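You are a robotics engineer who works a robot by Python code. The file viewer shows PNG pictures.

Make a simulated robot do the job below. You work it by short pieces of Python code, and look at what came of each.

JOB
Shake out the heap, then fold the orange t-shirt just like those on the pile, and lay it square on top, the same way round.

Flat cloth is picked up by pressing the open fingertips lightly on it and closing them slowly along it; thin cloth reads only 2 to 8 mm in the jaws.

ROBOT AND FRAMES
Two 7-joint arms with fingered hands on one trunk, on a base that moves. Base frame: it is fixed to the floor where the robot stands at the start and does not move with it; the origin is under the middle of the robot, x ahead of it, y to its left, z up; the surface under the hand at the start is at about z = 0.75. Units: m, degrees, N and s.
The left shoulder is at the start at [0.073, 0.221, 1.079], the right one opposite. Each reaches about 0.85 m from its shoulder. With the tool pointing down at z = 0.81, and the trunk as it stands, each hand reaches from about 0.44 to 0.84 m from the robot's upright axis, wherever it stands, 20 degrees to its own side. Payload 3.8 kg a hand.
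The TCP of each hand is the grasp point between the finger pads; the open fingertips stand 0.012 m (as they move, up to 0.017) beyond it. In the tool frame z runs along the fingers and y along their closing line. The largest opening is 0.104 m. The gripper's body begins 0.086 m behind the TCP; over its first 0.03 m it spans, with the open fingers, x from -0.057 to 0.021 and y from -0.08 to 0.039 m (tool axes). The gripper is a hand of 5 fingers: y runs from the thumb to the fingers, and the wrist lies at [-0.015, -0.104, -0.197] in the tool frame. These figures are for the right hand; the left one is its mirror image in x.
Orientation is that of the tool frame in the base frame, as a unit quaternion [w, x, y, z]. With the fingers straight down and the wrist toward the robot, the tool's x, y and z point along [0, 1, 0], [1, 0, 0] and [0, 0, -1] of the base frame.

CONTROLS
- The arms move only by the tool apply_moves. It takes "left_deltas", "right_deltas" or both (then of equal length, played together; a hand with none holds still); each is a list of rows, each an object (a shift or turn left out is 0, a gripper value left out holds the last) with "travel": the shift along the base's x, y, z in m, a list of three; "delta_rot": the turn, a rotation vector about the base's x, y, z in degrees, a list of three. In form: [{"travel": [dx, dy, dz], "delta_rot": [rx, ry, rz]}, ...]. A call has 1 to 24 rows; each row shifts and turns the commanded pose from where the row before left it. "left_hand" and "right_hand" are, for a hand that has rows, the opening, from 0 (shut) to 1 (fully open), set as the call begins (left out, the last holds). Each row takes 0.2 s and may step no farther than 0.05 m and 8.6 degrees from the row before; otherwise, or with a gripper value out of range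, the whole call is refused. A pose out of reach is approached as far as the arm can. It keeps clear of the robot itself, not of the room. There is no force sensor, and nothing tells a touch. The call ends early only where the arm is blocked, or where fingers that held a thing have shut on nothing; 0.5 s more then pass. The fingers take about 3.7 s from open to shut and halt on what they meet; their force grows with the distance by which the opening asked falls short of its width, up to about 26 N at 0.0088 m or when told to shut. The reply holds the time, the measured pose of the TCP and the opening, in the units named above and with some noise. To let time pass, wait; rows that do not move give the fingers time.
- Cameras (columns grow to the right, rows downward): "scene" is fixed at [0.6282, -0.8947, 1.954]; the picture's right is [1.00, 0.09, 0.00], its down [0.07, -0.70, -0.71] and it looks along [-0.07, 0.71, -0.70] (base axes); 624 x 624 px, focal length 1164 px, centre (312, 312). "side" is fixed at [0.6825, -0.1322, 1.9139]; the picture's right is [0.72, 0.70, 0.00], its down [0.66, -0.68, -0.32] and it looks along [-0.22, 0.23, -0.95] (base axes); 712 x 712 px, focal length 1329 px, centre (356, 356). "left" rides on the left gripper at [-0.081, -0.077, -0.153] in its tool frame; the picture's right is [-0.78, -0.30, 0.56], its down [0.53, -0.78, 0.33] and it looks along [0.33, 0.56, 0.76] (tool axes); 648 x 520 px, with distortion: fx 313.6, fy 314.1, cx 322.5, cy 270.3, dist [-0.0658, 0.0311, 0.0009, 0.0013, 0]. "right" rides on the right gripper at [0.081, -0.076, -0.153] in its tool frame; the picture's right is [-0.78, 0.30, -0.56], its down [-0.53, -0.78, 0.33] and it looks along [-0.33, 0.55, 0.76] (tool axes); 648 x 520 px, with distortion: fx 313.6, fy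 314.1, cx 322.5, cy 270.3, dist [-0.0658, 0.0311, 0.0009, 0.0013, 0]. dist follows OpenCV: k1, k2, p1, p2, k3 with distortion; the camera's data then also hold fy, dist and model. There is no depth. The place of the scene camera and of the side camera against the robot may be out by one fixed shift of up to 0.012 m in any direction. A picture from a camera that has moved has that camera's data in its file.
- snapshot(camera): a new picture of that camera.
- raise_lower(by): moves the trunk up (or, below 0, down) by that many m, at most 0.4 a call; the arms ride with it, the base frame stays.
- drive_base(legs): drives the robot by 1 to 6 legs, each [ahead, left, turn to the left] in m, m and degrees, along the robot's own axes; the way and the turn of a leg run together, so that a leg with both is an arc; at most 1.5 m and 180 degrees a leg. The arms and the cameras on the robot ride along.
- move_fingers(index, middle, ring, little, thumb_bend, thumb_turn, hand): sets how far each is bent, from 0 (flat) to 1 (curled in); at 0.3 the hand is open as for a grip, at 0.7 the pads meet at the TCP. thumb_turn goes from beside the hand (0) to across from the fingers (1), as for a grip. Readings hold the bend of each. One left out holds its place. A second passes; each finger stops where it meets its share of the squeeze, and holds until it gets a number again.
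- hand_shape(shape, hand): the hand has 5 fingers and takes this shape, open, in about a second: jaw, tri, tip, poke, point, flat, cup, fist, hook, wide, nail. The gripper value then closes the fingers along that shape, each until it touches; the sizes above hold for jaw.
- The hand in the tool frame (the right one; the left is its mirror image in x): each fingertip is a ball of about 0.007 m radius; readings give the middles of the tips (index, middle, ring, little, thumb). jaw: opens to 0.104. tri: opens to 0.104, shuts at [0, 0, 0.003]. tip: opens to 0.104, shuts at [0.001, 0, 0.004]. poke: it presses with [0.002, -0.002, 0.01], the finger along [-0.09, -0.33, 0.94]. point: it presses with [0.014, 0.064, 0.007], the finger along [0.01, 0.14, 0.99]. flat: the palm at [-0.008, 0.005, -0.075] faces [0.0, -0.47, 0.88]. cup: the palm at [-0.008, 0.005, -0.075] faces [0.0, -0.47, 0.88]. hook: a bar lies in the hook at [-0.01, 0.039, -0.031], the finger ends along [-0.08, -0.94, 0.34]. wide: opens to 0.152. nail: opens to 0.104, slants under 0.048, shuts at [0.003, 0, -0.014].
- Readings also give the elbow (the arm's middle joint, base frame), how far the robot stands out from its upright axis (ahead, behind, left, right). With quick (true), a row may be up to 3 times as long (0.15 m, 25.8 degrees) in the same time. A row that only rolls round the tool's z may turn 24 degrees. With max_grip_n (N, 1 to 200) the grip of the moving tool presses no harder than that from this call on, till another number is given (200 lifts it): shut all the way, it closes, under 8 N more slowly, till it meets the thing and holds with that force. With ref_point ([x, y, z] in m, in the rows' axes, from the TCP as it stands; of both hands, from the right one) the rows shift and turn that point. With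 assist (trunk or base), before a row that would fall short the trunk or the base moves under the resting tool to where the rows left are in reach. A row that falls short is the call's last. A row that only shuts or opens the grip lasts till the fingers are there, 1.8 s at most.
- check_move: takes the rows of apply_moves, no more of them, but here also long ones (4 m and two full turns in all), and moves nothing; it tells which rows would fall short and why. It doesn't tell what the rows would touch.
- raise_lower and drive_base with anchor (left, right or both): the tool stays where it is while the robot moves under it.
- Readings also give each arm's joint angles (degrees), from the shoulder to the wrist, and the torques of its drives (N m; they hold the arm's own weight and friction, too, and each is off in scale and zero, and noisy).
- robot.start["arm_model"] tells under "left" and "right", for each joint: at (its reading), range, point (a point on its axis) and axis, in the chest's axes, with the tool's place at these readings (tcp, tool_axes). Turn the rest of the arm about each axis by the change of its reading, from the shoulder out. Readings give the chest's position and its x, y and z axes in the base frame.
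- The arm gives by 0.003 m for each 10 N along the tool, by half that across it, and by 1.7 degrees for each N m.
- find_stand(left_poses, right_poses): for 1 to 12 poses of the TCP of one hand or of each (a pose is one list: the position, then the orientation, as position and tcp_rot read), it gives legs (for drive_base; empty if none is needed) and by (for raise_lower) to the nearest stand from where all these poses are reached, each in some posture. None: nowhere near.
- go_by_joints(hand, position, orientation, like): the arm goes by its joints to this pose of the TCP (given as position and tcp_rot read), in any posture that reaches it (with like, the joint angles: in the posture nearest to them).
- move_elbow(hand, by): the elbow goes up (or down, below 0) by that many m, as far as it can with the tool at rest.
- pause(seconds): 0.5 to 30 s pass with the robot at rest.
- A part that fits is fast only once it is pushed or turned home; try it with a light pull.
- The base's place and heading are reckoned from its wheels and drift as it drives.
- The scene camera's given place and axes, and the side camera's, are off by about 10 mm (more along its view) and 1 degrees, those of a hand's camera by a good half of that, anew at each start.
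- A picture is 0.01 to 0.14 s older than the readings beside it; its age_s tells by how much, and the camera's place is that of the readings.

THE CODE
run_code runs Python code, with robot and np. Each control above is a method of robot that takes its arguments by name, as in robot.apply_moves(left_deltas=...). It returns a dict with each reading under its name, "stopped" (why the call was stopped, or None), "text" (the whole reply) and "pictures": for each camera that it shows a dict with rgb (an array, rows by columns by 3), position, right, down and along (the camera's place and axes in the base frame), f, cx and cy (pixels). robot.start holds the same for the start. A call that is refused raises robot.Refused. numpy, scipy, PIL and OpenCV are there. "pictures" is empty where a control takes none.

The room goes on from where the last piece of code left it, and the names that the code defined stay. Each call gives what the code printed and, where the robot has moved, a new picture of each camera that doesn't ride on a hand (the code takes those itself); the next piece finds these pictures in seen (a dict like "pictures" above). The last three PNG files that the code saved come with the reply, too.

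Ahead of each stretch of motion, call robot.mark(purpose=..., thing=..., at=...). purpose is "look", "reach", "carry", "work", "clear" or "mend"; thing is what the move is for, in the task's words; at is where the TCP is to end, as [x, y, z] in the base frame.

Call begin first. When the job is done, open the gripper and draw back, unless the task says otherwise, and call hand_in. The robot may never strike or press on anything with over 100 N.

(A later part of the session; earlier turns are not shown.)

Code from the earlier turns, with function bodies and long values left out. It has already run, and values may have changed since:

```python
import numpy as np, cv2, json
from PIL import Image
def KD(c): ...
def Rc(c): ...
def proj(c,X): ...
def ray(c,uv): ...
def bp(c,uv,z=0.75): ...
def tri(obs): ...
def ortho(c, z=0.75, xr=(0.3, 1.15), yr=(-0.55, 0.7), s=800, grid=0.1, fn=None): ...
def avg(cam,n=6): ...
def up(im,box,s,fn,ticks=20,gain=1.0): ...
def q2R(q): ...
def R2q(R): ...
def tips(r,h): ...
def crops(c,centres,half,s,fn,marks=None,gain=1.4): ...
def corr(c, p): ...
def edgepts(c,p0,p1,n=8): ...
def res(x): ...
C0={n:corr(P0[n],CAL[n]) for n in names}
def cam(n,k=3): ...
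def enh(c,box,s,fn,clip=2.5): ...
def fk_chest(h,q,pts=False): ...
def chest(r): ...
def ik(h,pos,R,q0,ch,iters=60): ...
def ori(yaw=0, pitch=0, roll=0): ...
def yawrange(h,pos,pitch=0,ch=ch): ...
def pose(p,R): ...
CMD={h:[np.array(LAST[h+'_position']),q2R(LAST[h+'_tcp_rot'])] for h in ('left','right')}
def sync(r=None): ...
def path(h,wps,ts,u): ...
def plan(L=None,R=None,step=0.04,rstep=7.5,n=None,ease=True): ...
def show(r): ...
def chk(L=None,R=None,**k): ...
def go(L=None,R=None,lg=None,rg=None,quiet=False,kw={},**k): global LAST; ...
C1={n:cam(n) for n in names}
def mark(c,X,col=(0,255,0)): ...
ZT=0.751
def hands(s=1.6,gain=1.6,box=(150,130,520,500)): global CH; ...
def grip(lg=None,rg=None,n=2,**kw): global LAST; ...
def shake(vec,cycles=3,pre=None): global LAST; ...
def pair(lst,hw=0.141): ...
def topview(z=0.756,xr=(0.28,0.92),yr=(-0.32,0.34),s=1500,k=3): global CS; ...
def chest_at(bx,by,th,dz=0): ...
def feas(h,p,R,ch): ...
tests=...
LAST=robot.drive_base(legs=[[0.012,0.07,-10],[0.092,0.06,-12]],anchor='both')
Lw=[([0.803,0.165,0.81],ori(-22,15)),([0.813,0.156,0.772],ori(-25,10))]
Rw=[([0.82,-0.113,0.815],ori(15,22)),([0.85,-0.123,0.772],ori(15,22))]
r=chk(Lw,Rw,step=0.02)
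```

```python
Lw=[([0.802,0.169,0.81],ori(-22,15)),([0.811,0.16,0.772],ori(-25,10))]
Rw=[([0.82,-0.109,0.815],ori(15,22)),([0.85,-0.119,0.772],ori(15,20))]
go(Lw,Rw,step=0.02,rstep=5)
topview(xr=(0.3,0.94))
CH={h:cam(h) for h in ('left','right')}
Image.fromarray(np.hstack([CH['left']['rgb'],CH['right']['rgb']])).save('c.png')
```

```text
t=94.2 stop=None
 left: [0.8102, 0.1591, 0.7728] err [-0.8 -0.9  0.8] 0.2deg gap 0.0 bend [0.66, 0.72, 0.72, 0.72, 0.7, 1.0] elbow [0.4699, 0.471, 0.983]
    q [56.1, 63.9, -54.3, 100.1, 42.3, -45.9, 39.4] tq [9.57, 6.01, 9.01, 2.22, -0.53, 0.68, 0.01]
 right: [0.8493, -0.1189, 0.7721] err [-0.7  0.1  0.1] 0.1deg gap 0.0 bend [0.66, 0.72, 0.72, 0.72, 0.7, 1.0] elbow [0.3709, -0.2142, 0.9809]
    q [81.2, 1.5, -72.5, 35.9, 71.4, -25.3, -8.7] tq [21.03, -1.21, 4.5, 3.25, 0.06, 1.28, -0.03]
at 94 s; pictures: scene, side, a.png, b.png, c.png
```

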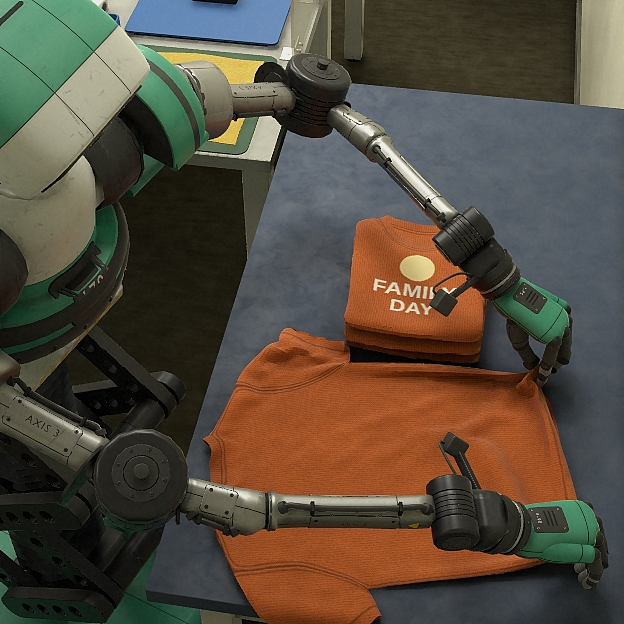

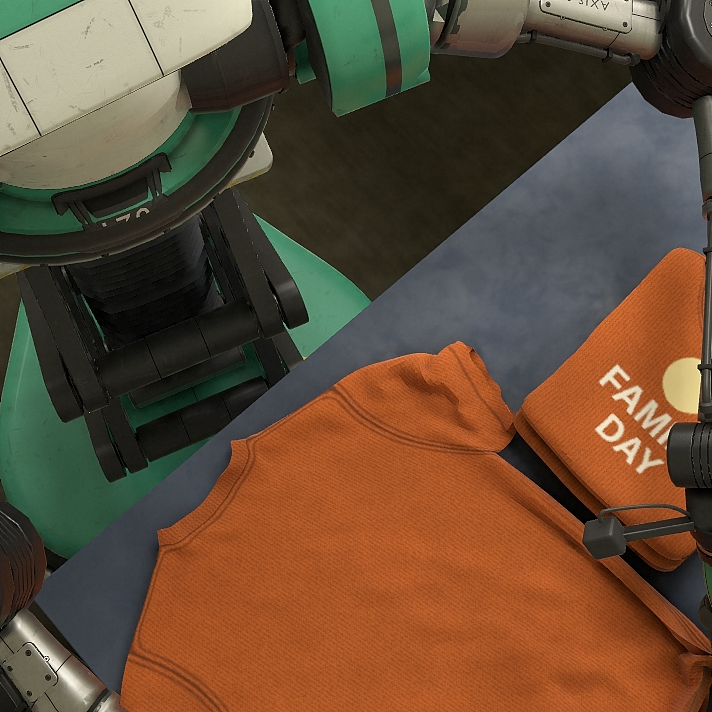

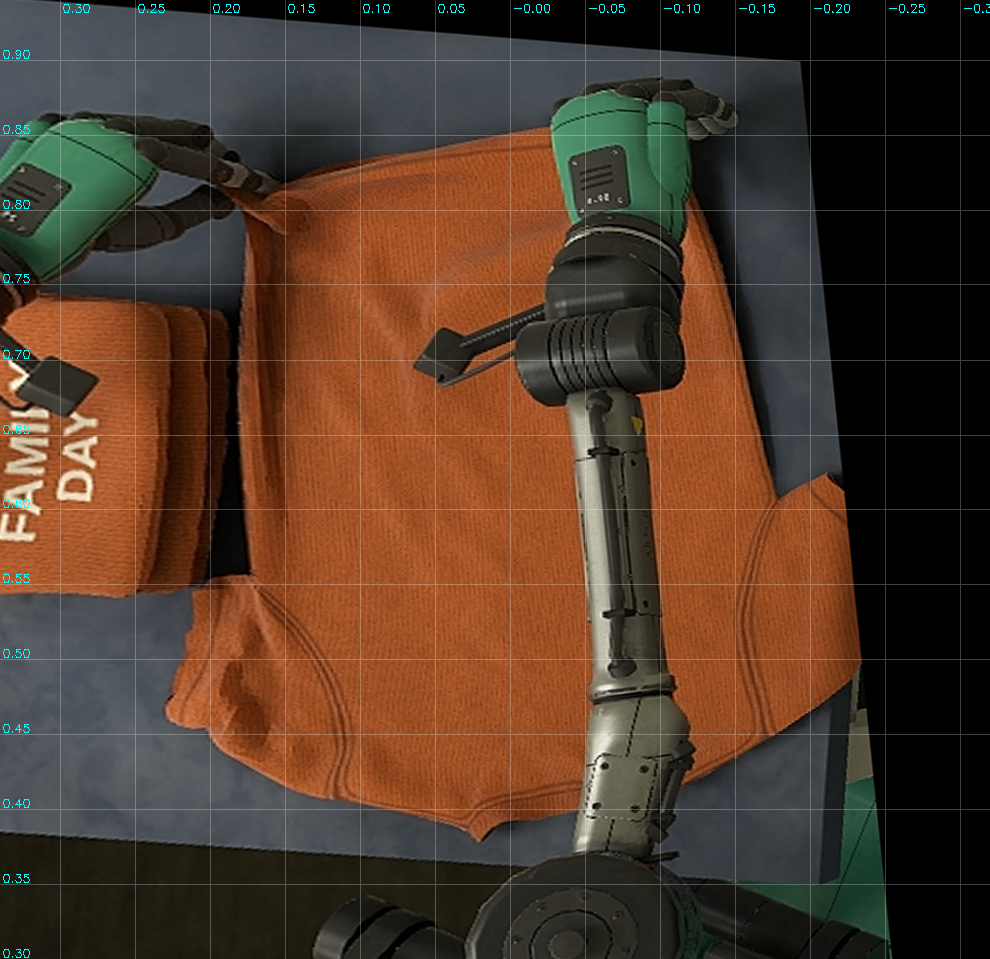

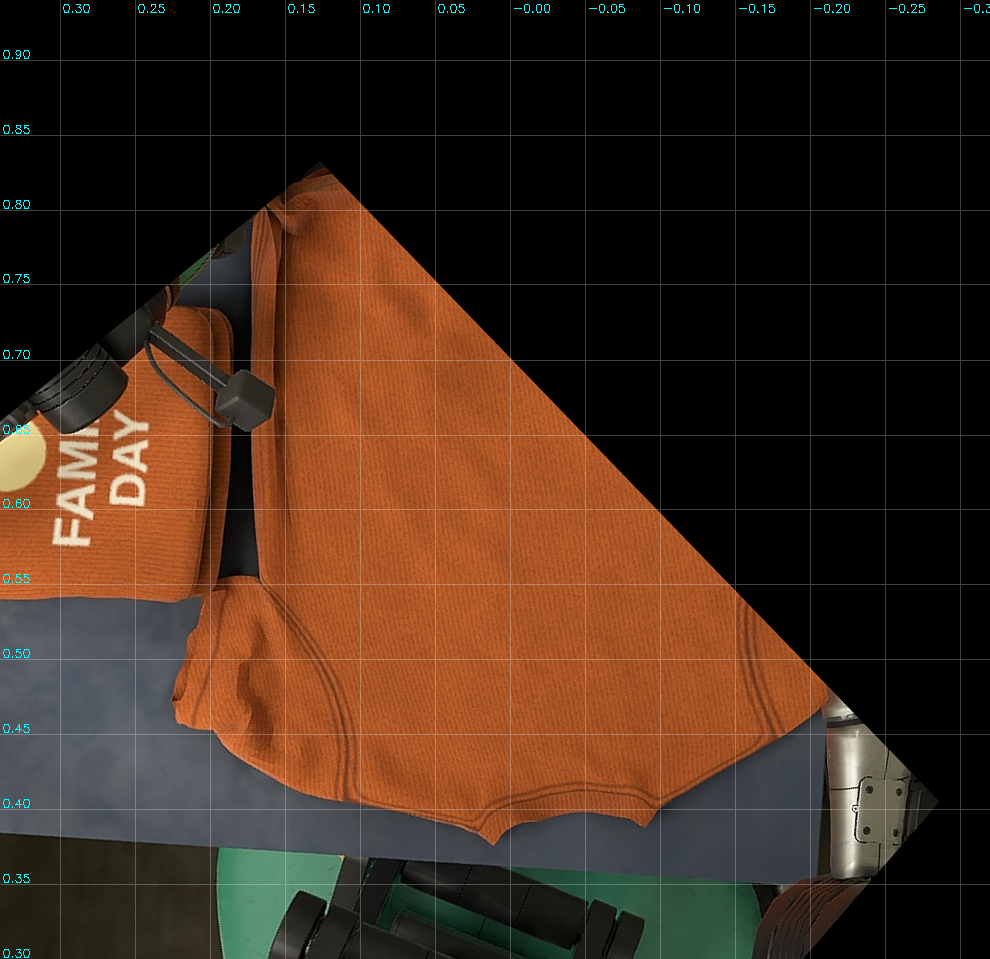

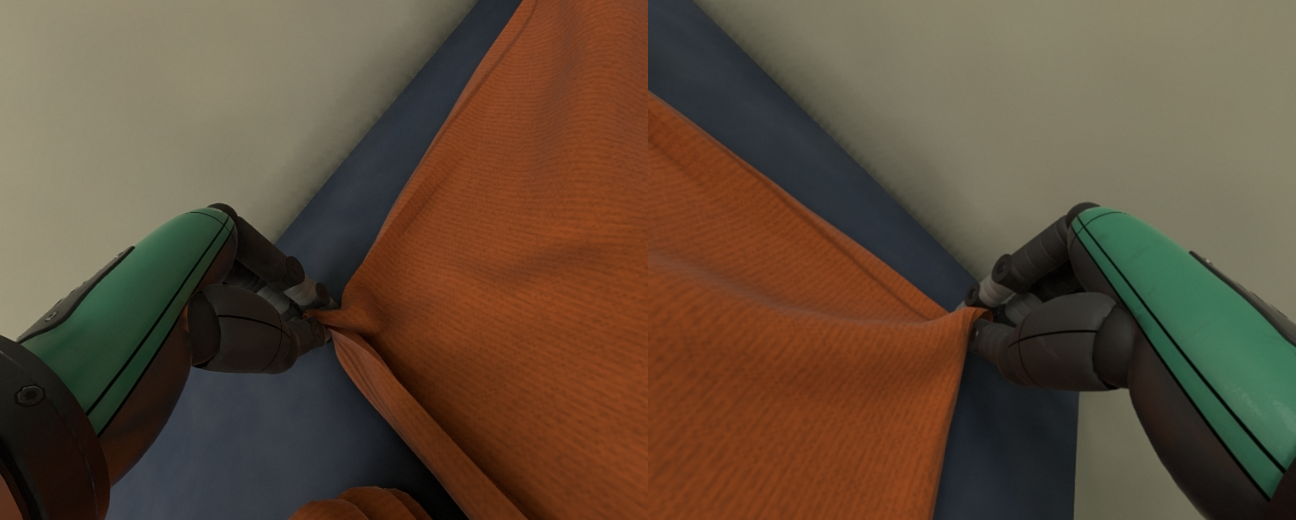

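```python
robot.mark(purpose='clear',thing='orange t-shirt (let go of the hem)',at=[0.81,0.165,0.84])
grip(0.25,0.25,n=2)
go([([0.811,0.163,0.81],None),([0.805,0.175,0.86],ori(-45,5))],[([0.85,-0.121,0.81],None),([0.83,-0.115,0.86],ori(22,15))],step=0.025,quiet=True)
robot.mark(purpose='reach',thing='orange t-shirt (left sleeve and left hem corner)',at=[0.475,0.205,0.766])
Lw=[([0.795,0.18,0.865],ori(-70,0,8)),([0.79,0.178,0.85],ori(-82,0,10))]
Rw=[([0.64,0.0,0.90],ori(55,5)),([0.475,0.2,0.86],ori(88,0))]
r=chk(Lw,Rw)
if 'every row is in reach' in r['text']:
    go(Lw,Rw,lg=0.42,rg=0.42)
    topview(xr=(0.3,0.94))
    CH={h:cam(h) for h in ('left','right')}
    Image.fromarray(np.hstack([CH['left']['rgb'],CH['right']['rgb']])).save('c.png')
```

```text
t=95.5 stop=None
 left: [0.8107, 0.1595, 0.7727] err [-0.3 -0.5  0.7] 0.2deg gap 0.0272 bend [0.6, 0.6, 0.6, 0.6, 0.59, 1.0] elbow [0.4699, 0.471, 0.983]
    q [56.1, 63.8, -54.3, 100.0, 42.3, -45.9, 39.5] tq [10.03, 6.09, 9.05, 2.48, -0.45, 0.61, 0.03]
 right: [0.8494, -0.1192, 0.7723] err [-0.6 -0.2  0.3] 0.1deg gap 0.0263 bend [0.6, 0.6, 0.6, 0.6, 0.6, 1.0] elbow [0.3709, -0.2142, 0.9809]
    q [81.2, 1.6, -72.6, 36.0, 71.0, -25.3, -8.3] tq [20.29, -2.1, 4.92, 2.61, 0.11, 1.15, -0.02]
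13 rows: every row is in reach
left fingertips at the last pose, as now bent (base frame): [[0.787, 0.157, 0.846], [0.803, 0.159, 0.849], [0.819, 0.161, 0.856], [0.831, 0.161, 0.87], [0.787, 0.2, 0.848]]
right fingertips at the last pose, as now bent (base frame): [[0.469, 0.22, 0.857], [0.486, 0.22, 0.858], [0.503, 0.22, 0.861], [0.518, 0.222, 0.873], [0.473, 0.179, 0.858]]
t=100.0 stop=None
 left: [0.7893, 0.1777, 0.8505] err [-0.7 -0.3  0.5] 0.4deg gap 0.0428 bend [0.53, 0.53, 0.53, 0.53, 0.54, 1.0] elbow [0.4859, 0.4658, 1.013]
    q [68.5, 64.2, -50.5, 88.6, 95.1, -63.9, -48.9] tq [10.48, 5.23, 9.01, 1.93, 0.36, 0.59, 0.06]
 right: [0.4744, 0.2004, 0.8604] err [-0.6  0.4  0.4] 0.2deg gap 0.0427 bend [0.53, 0.53, 0.53, 0.53, 0.55, 1.0] elbow [0.381, -0.213, 1.0109]
    q [88.2, 1.0, -82.6, 101.0, 84.5, -63.3, -12.8] tq [13.51, -1.87, 8.65, 1.36, 0.24, 0.91, -0.08]
at 100 s; pictures: scene, side, a.png, b.png, c.png
```

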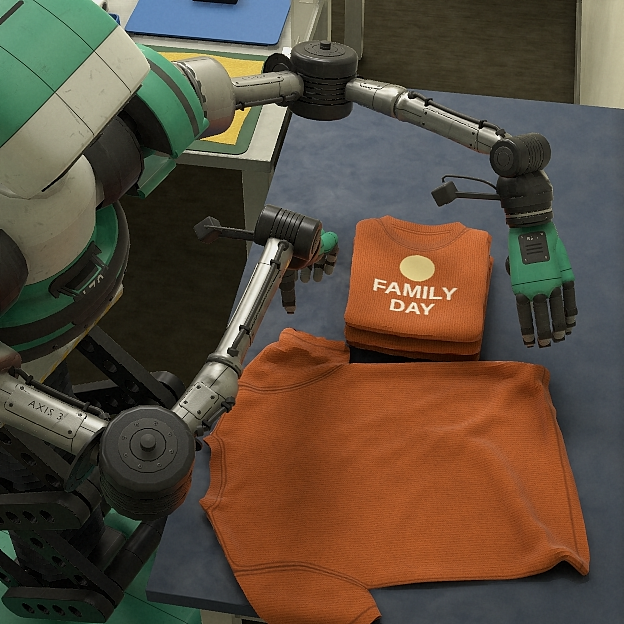

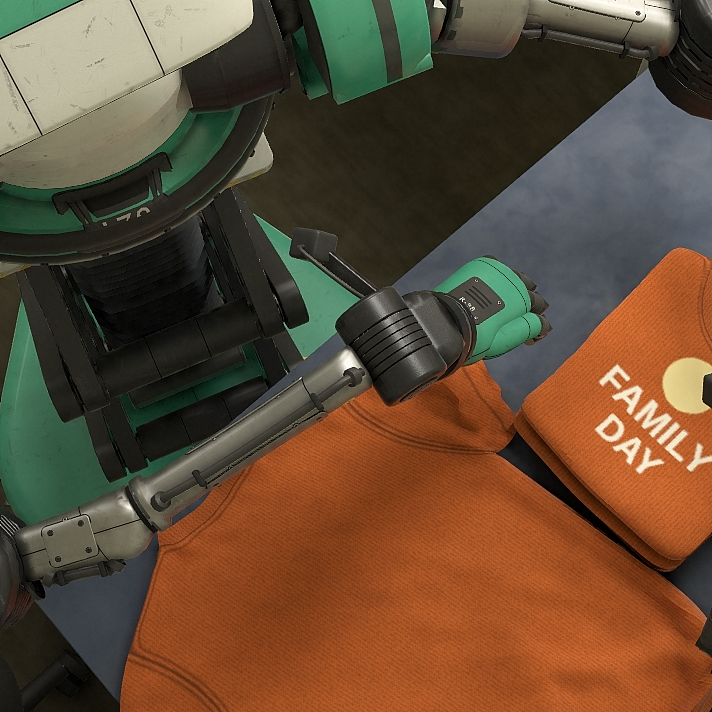

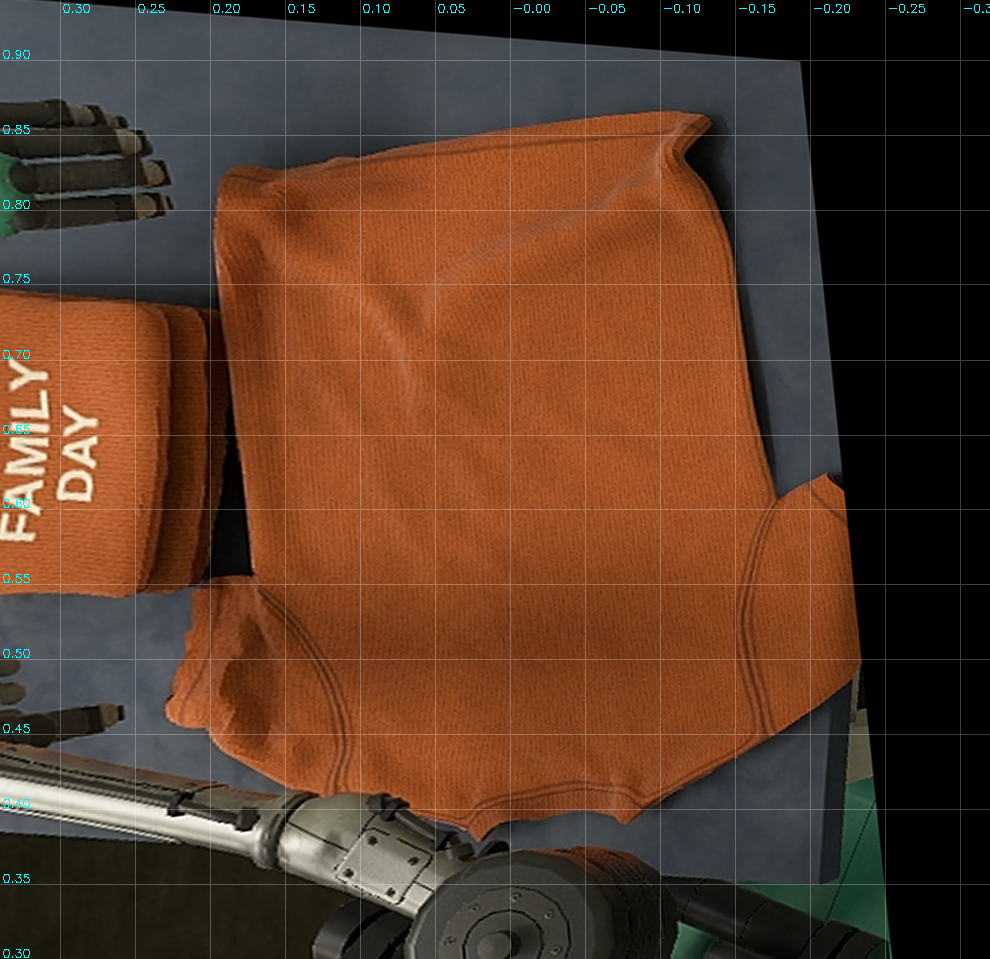

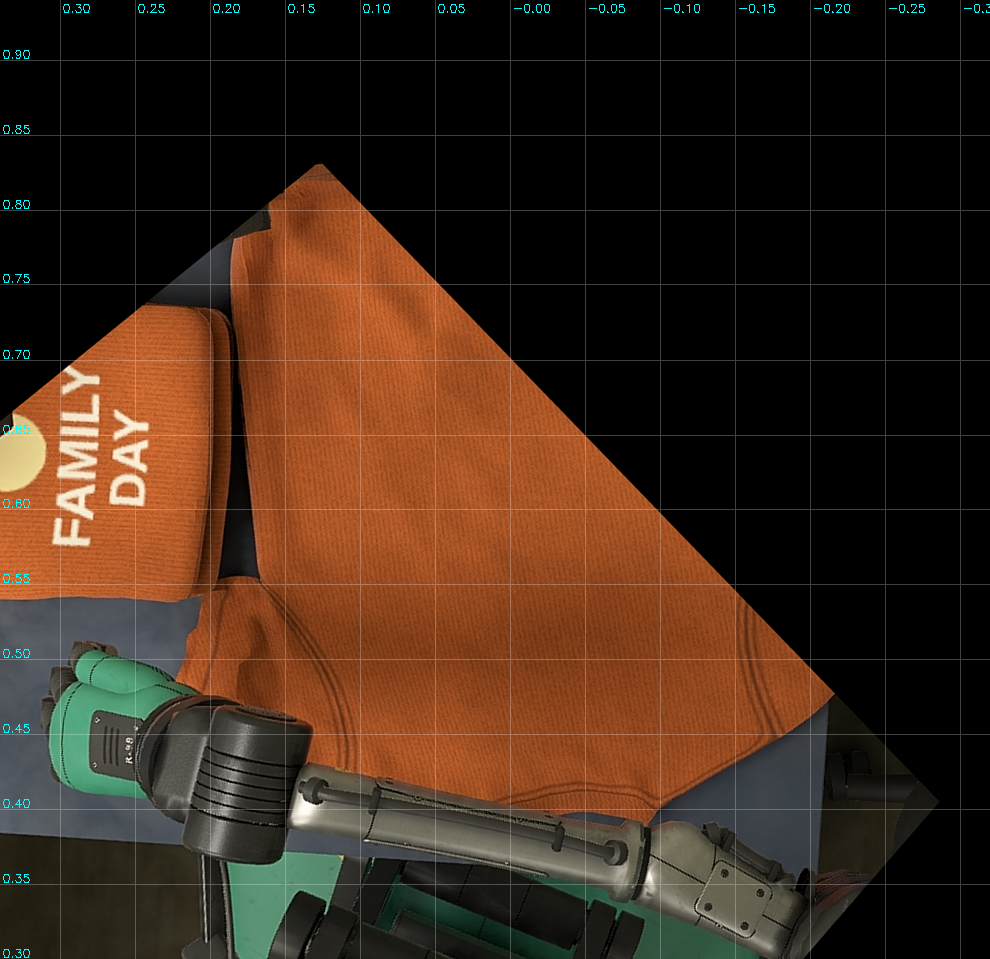

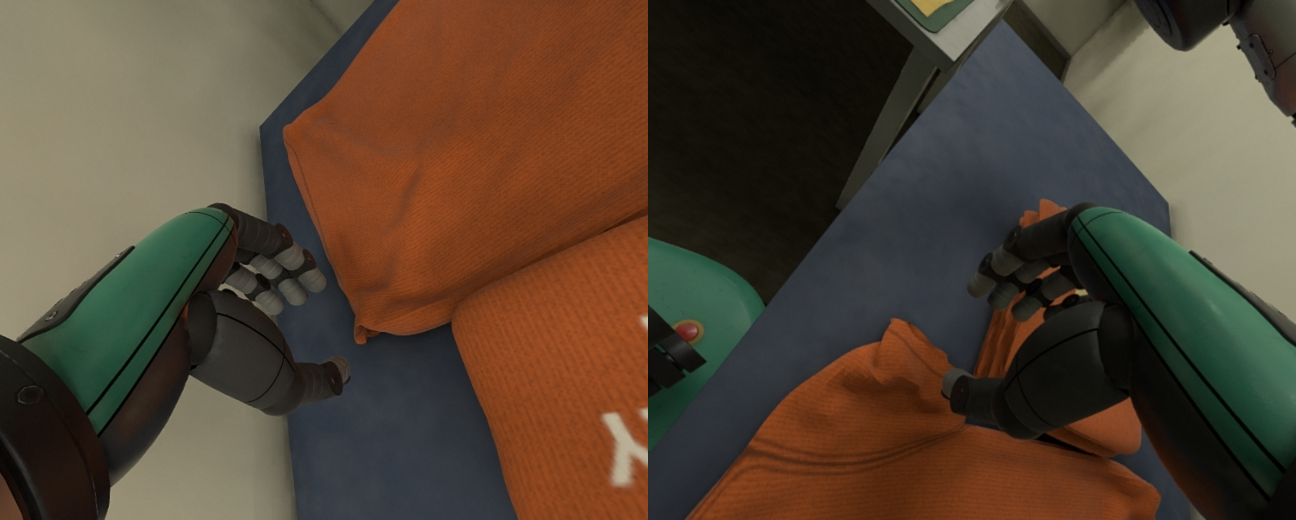

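```python
FLAT=dict(CS)
a=ortho(CH['right'],0.757,(0.36,0.62),(0.0,0.28),2200,0.02);b=ortho(CS['scene'],0.757,(0.36,0.62),(0.0,0.28),2200,0.02)
Image.fromarray(np.hstack([np.clip(a*1.4,0,255).astype(np.uint8),b])).save('a.png')
a=ortho(CH['left'],0.757,(0.70,0.92),(-0.16,0.26),2200,0.02);b=ortho(CS['scene'],0.757,(0.70,0.92),(-0.16,0.26),2200,0.02)
Image.fromarray(np.vstack([np.clip(a*1.4,0,255).astype(np.uint8),b])).save('b.png')
up(CH['left']['rgb'],(300,250,480,400),6,'c.png',gain=1.7)
T=np.vstack([tips(LAST,'left'),tips(LAST,'right')]);print(proj(CS['scene'],T).round(1))
print('table corners',bp(CH['left'],[(261,127)],ZT),bp(CH['right'],[(522,204),(355,20)],ZT))
print('before',bp(C0['right'],[(351,198)],ZT),bp(C1['right'],[(495,116)],ZT),bp(C0['left'],[(176,518)],ZT),bp(CS['scene'],[(303,79)],ZT))
```

```text
[[528.  343.4]
 [540.8 339.7]
 [554.3 337.1]
 [565.  330. ]
 [524.6 309.9]
 [289.7 276.7]
 [302.  277.2]
 [314.5 276.5]
 [326.  269.3]
 [287.  307.2]]
table corners [[ 0.91372739 -0.23583348  0.751     ]] [[0.99365493 0.83193477 0.751     ]
 [0.40899    0.8640384  0.751     ]]
before [[ 0.92071247 -0.23817764  0.751     ]] [[0.98389826 0.81902922 0.751     ]] [[0.41853876 0.84225831 0.751     ]] [[0.41848207 0.84781341 0.751     ]]
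at 100 s; pictures: a.png, b.png, c.png
```

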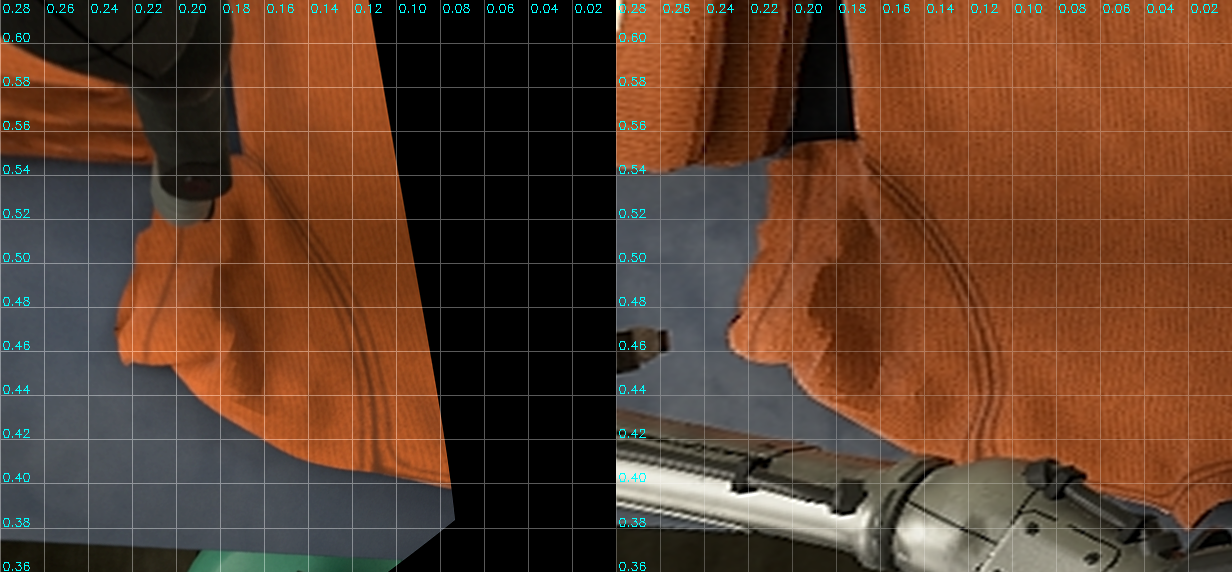

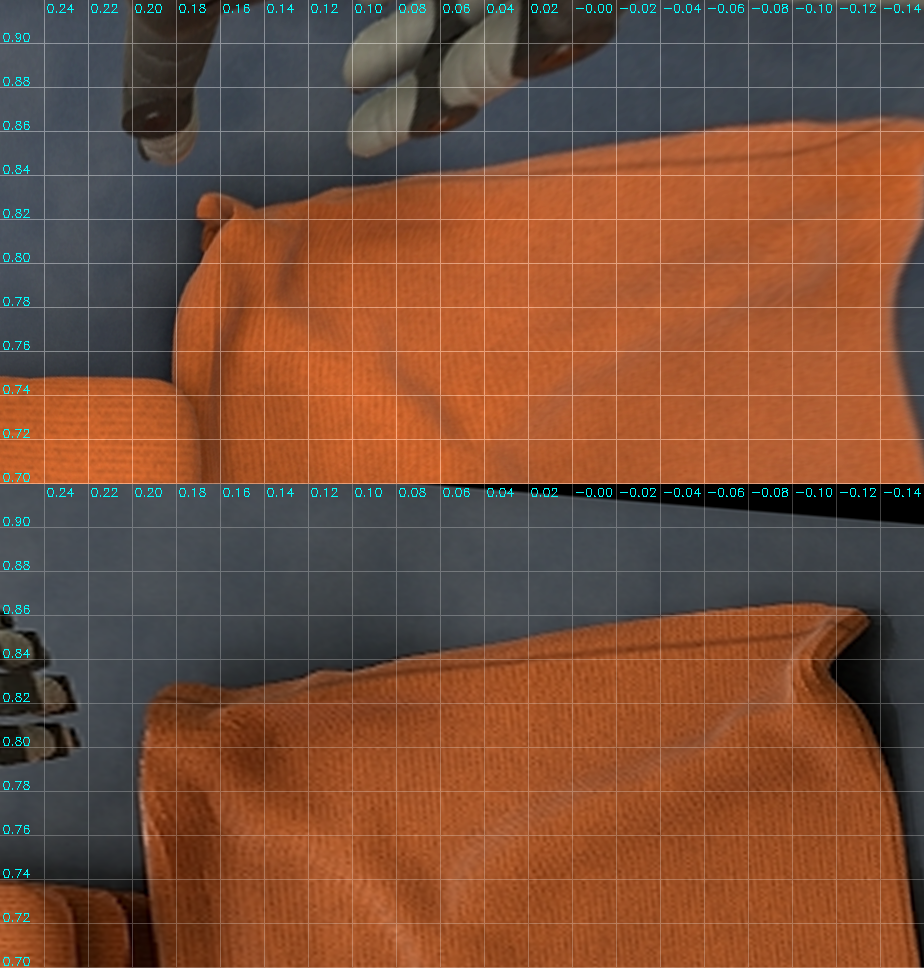

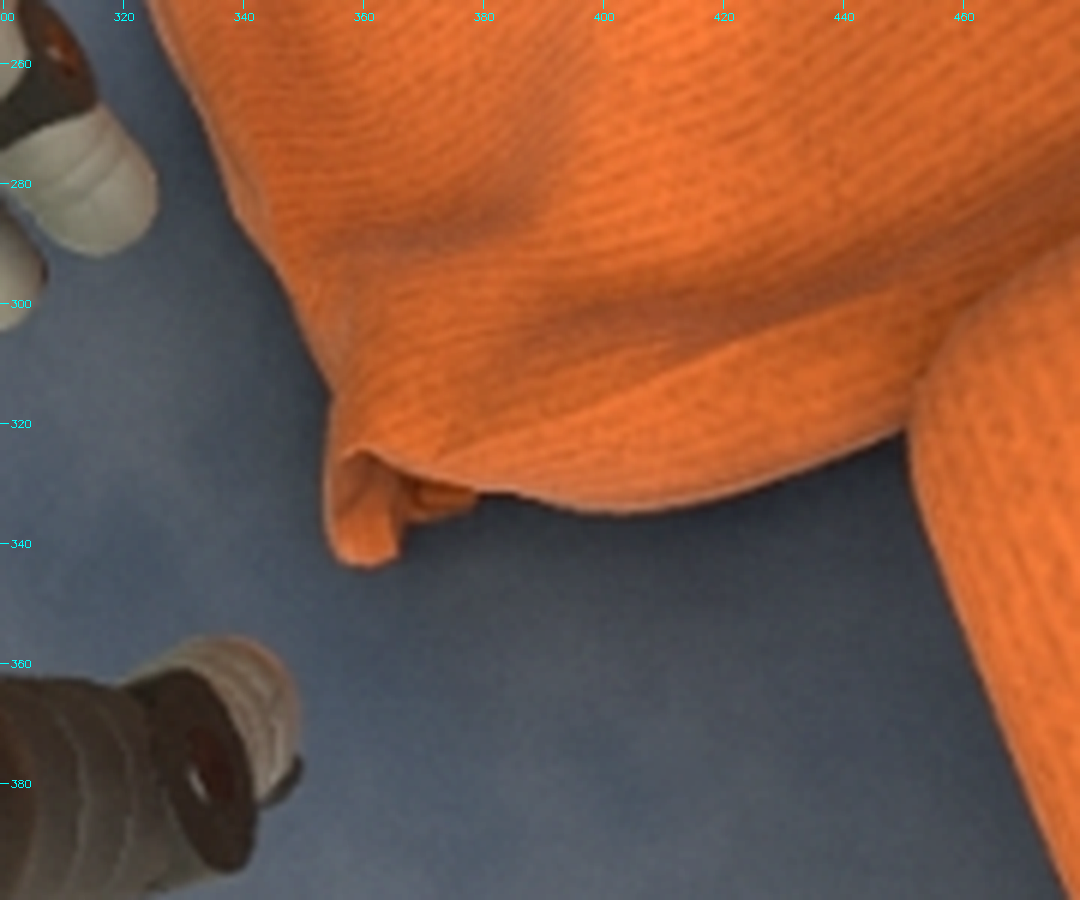

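```python
TH=np.radians(8.7);U=np.array([np.cos(TH),np.sin(TH),0]);V=np.array([-np.sin(TH),np.cos(TH),0]);O=np.array([0.383,-0.039,0])
def W(u,v,z): return O+u*U+v*V+np.array([0,0,z])
def uv(p): d=np.array([p[0],p[1],0])-O;return round(float(d@U),4),round(float(d@V),4)
pl=[0.787,0.183,0.7655];pr=[0.475,0.223,0.7655]
print(uv(pl),uv(pr))
go([([0.787,0.183,0.79],ori(-82,4,5)),(pl,None)],[([0.475,0.223,0.79],ori(92,-2)),(pr,None)],lg=0.33,rg=0.33,step=0.02)
print(tips(LAST,'left').round(4),tips(LAST,'right').round(4))
hands(s=2.2,box=(220,200,500,480),gain=1.6)
```

```text
(0.4329, 0.1583) (0.1306, 0.2451)
t=101.4 stop=None
 left: [0.7859, 0.1826, 0.7661] err [-1.1 -0.4  0.6] 0.3deg gap 0.0331 bend [0.57, 0.57, 0.57, 0.57, 0.58, 1.0] elbow [0.4799, 0.46, 0.983]
    q [59.1, 61.1, -49.8, 80.5, 101.8, -57.9, -59.1] tq [9.98, 6.65, 8.07, 2.56, 0.34, 0.42, 0.07]
 right: [0.4738, 0.2232, 0.7664] err [-1.2  0.2  0.9] 0.1deg gap 0.0365 bend [0.57, 0.57, 0.57, 0.57, 0.56, 1.0] elbow [0.3769, -0.1819, 0.975]
    q [81.6, -4.4, -91.5, 91.3, 80.8, -57.5, -21.2] tq [12.61, -3.46, 7.27, 2.38, 0.21, 0.87, -0.05]
[[0.7828 0.1583 0.7634]
 [0.8008 0.16   0.7642]
 [0.8169 0.1618 0.7705]
 [0.8299 0.1627 0.7833]
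 [0.7824 0.2068 0.7614]] [[0.4666 0.2469 0.7608]
 [0.4843 0.2484 0.7621]
 [0.5012 0.2493 0.7649]
 [0.5158 0.2527 0.7771]
 [0.4746 0.1982 0.7644]]
at 102 s; pictures: scene, side, a.png, b.png
```

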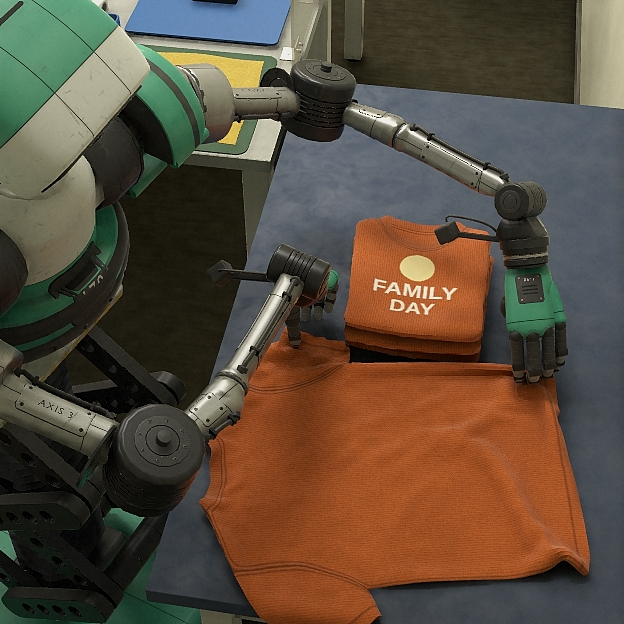

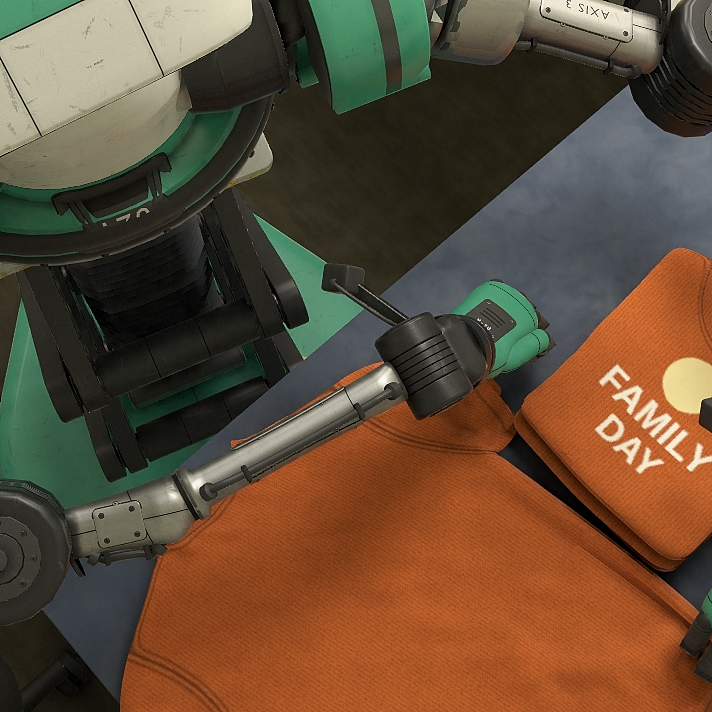

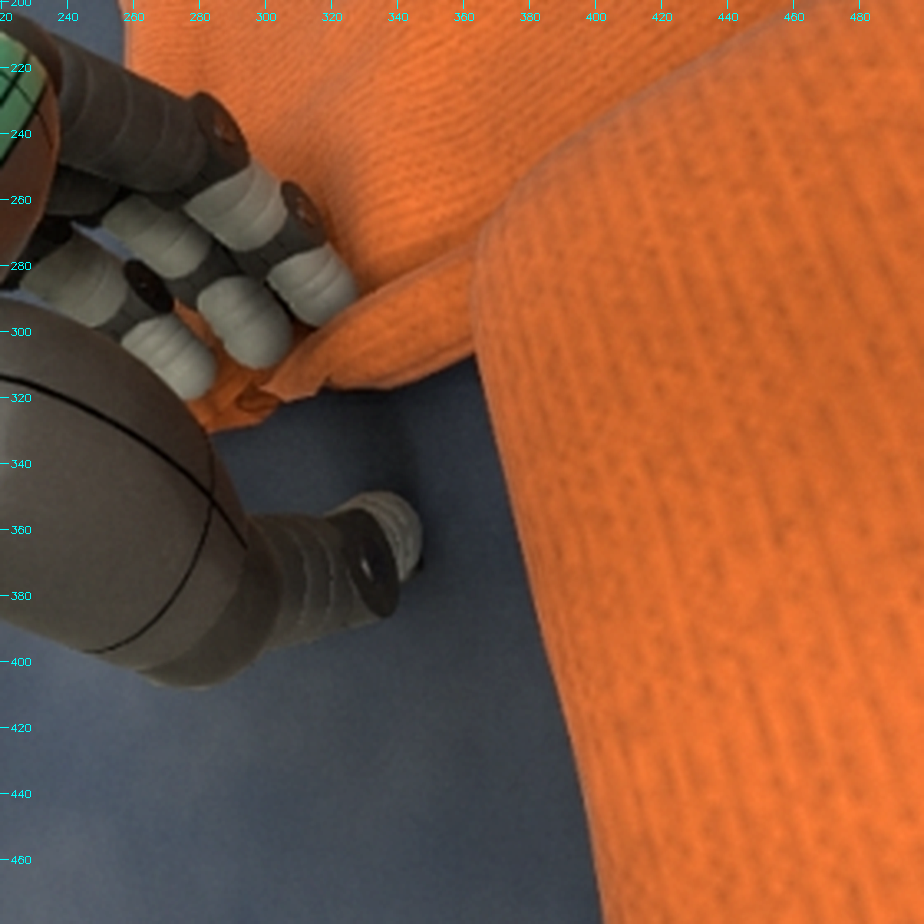

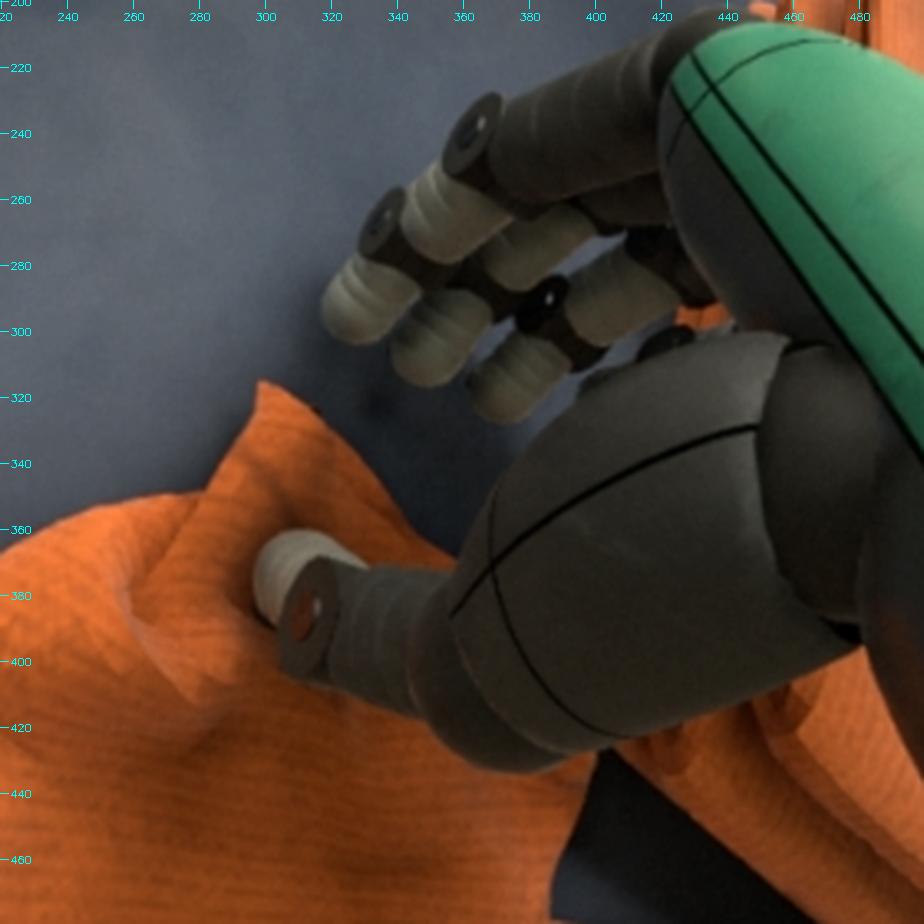

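```python
go([([0.788,0.175,0.765],None)],[([0.475,0.223,0.765],None)],lg=0,rg=0,n=6,ease=False,quiet=True)
r=grip(0,0,n=2)
print(r['left_fingertips'],r['right_fingertips'])
hands(s=2.2,box=(220,200,500,480),gain=1.6)
```

```text
t=104.3 stop=None
 left: [0.7873, 0.1754, 0.7662] err [-0.7  0.4  1.2] 0.3deg gap 0.0 bend [0.68, 0.71, 0.72, 0.72, 0.7, 1.0] elbow [0.4831, 0.455, 0.9811]
    q [59.8, 60.0, -50.1, 80.1, 100.8, -58.0, -58.3] tq [9.99, 5.74, 7.76, 2.31, 0.3, 0.32, 0.02]
 right: [0.4742, 0.2228, 0.7656] err [-0.8 -0.2  0.6] 0.1deg gap 0.0 bend [0.7, 0.71, 0.71, 0.72, 0.7, 1.0] elbow [0.3769, -0.1821, 0.974]
    q [81.5, -4.4, -91.6, 91.2, 80.8, -57.4, -21.3] tq [12.96, -4.46, 7.47, 1.88, 0.24, 0.73, -0.07]
[[-0.0066, 0.0052, 0.0043], [0.0095, 0.0027, 0.0035], [0.0282, -0.0001, 0.0002], [0.0429, 0.002, -0.0122], [0.0002, -0.0066, 0.0038]] [[0.007, 0.0028, 0.0046], [-0.0138, 0.0031, 0.0046], [-0.028, -0.0001, 0.001], [-0.0431, 0.0021, -0.012], [-0.0018, -0.0015, 0.0026]]
at 108 s; pictures: scene, side, a.png, b.png
```

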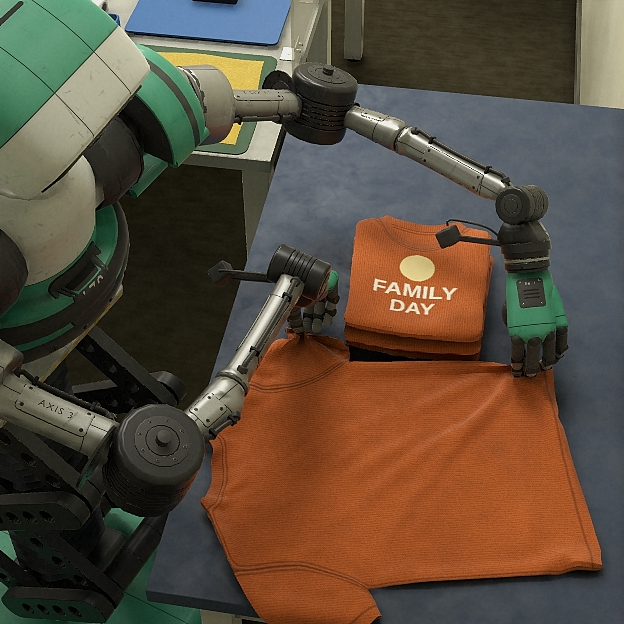

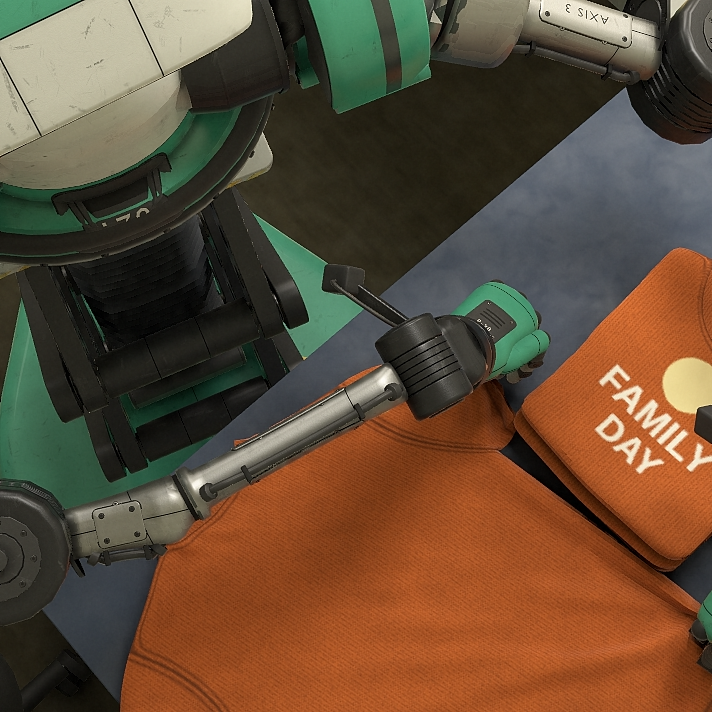

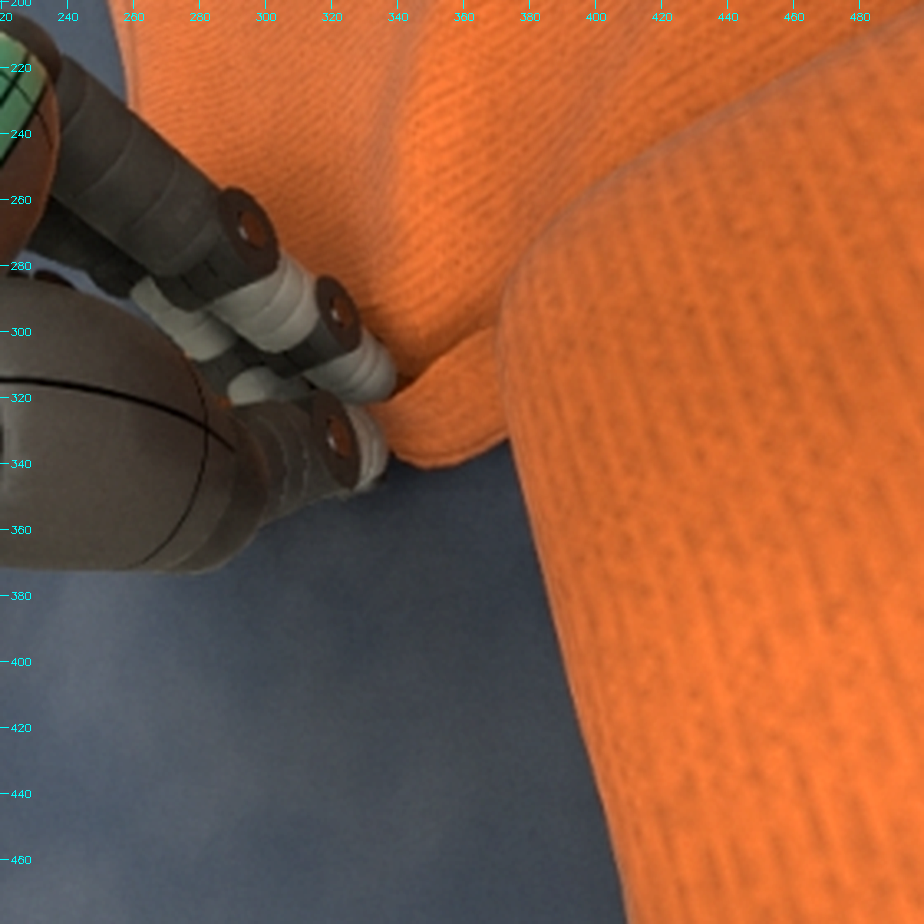

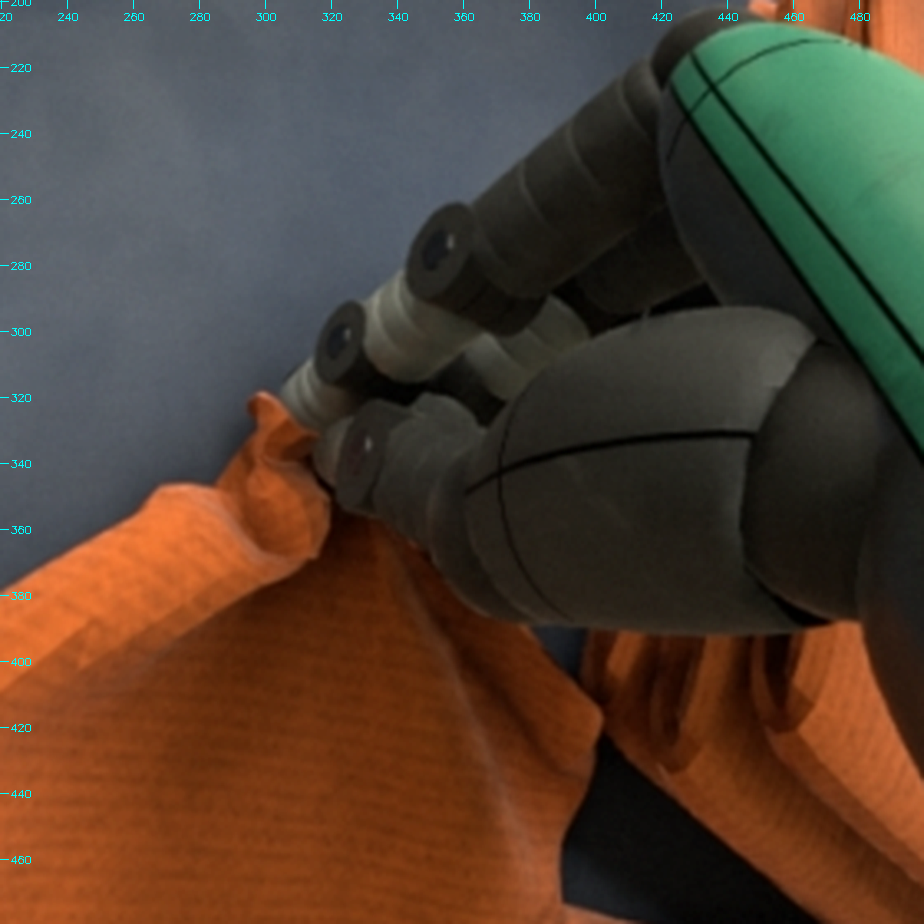

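```python
robot.mark(purpose='work',thing='orange t-shirt (fold the left side in)',at=W(0.13,-0.04,0.78).tolist())
def arc(u,R0,phi,vf,sg=1,z0=0.760,e0=0.015):
    e=e0*np.sin(np.radians(phi));R=R0+e
    return W(u,sg*(vf-e+R*np.cos(np.radians(phi))),z0+0.97*R*np.sin(np.radians(phi)))
uL=uv(CMD['left'][0])[0];uR=uv(CMD['right'][0])[0]
Lw=[(arc(uL,0.054,p,0.097),ori(-82,4-20*p/180,5)) for p in (30,60,90)]
Rw=[(arc(uR,0.147,p,0.098),ori(92+6*p/90,-2+26*p/180)) for p in (30,60,90)]
r=chk(Lw,Rw,step=0.022)
if 'every row is in reach' in r['text']:
    go(Lw,Rw,step=0.022)
    hands(s=1.1,box=(0,0,648,520),gain=1.3)
```

```text
12 rows: every row is in reach
left fingertips at the last pose, as now bent (base frame): [[0.792, 0.102, 0.822], [0.808, 0.107, 0.825], [0.826, 0.111, 0.83], [0.84, 0.109, 0.843], [0.797, 0.115, 0.825]]
right fingertips at the last pose, as now bent (base frame): [[0.491, 0.066, 0.914], [0.512, 0.069, 0.914], [0.526, 0.067, 0.917], [0.541, 0.069, 0.93], [0.501, 0.063, 0.916]]
t=112.5 stop=None
 left: [0.798, 0.1067, 0.8277] err [-0.3 -0.8  0.8] 0.2deg gap 0.0 bend [0.69, 0.71, 0.72, 0.72, 0.7, 1.0] elbow [0.5279, 0.3931, 0.9982]
    q [75.5, 47.7, -55.5, 76.4, 85.7, -71.6, -42.2] tq [13.42, 2.99, 8.36, 2.7, 0.26, 0.5, 0.04]
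 right: [0.4988, 0.0627, 0.9173] err [-0.7 -0.1  0.2] 0.2deg gap 0.0 bend [0.7, 0.71, 0.71, 0.72, 0.7, 1.0] elbow [0.324, -0.312, 0.998]
    q [83.2, 22.8, -67.7, 104.0, 108.3, -72.2, -44.2] tq [15.59, -1.88, 7.63, 1.05, 0.7, 0.78, 0.0]
at 116 s; pictures: scene, side, a.png, b.png
```

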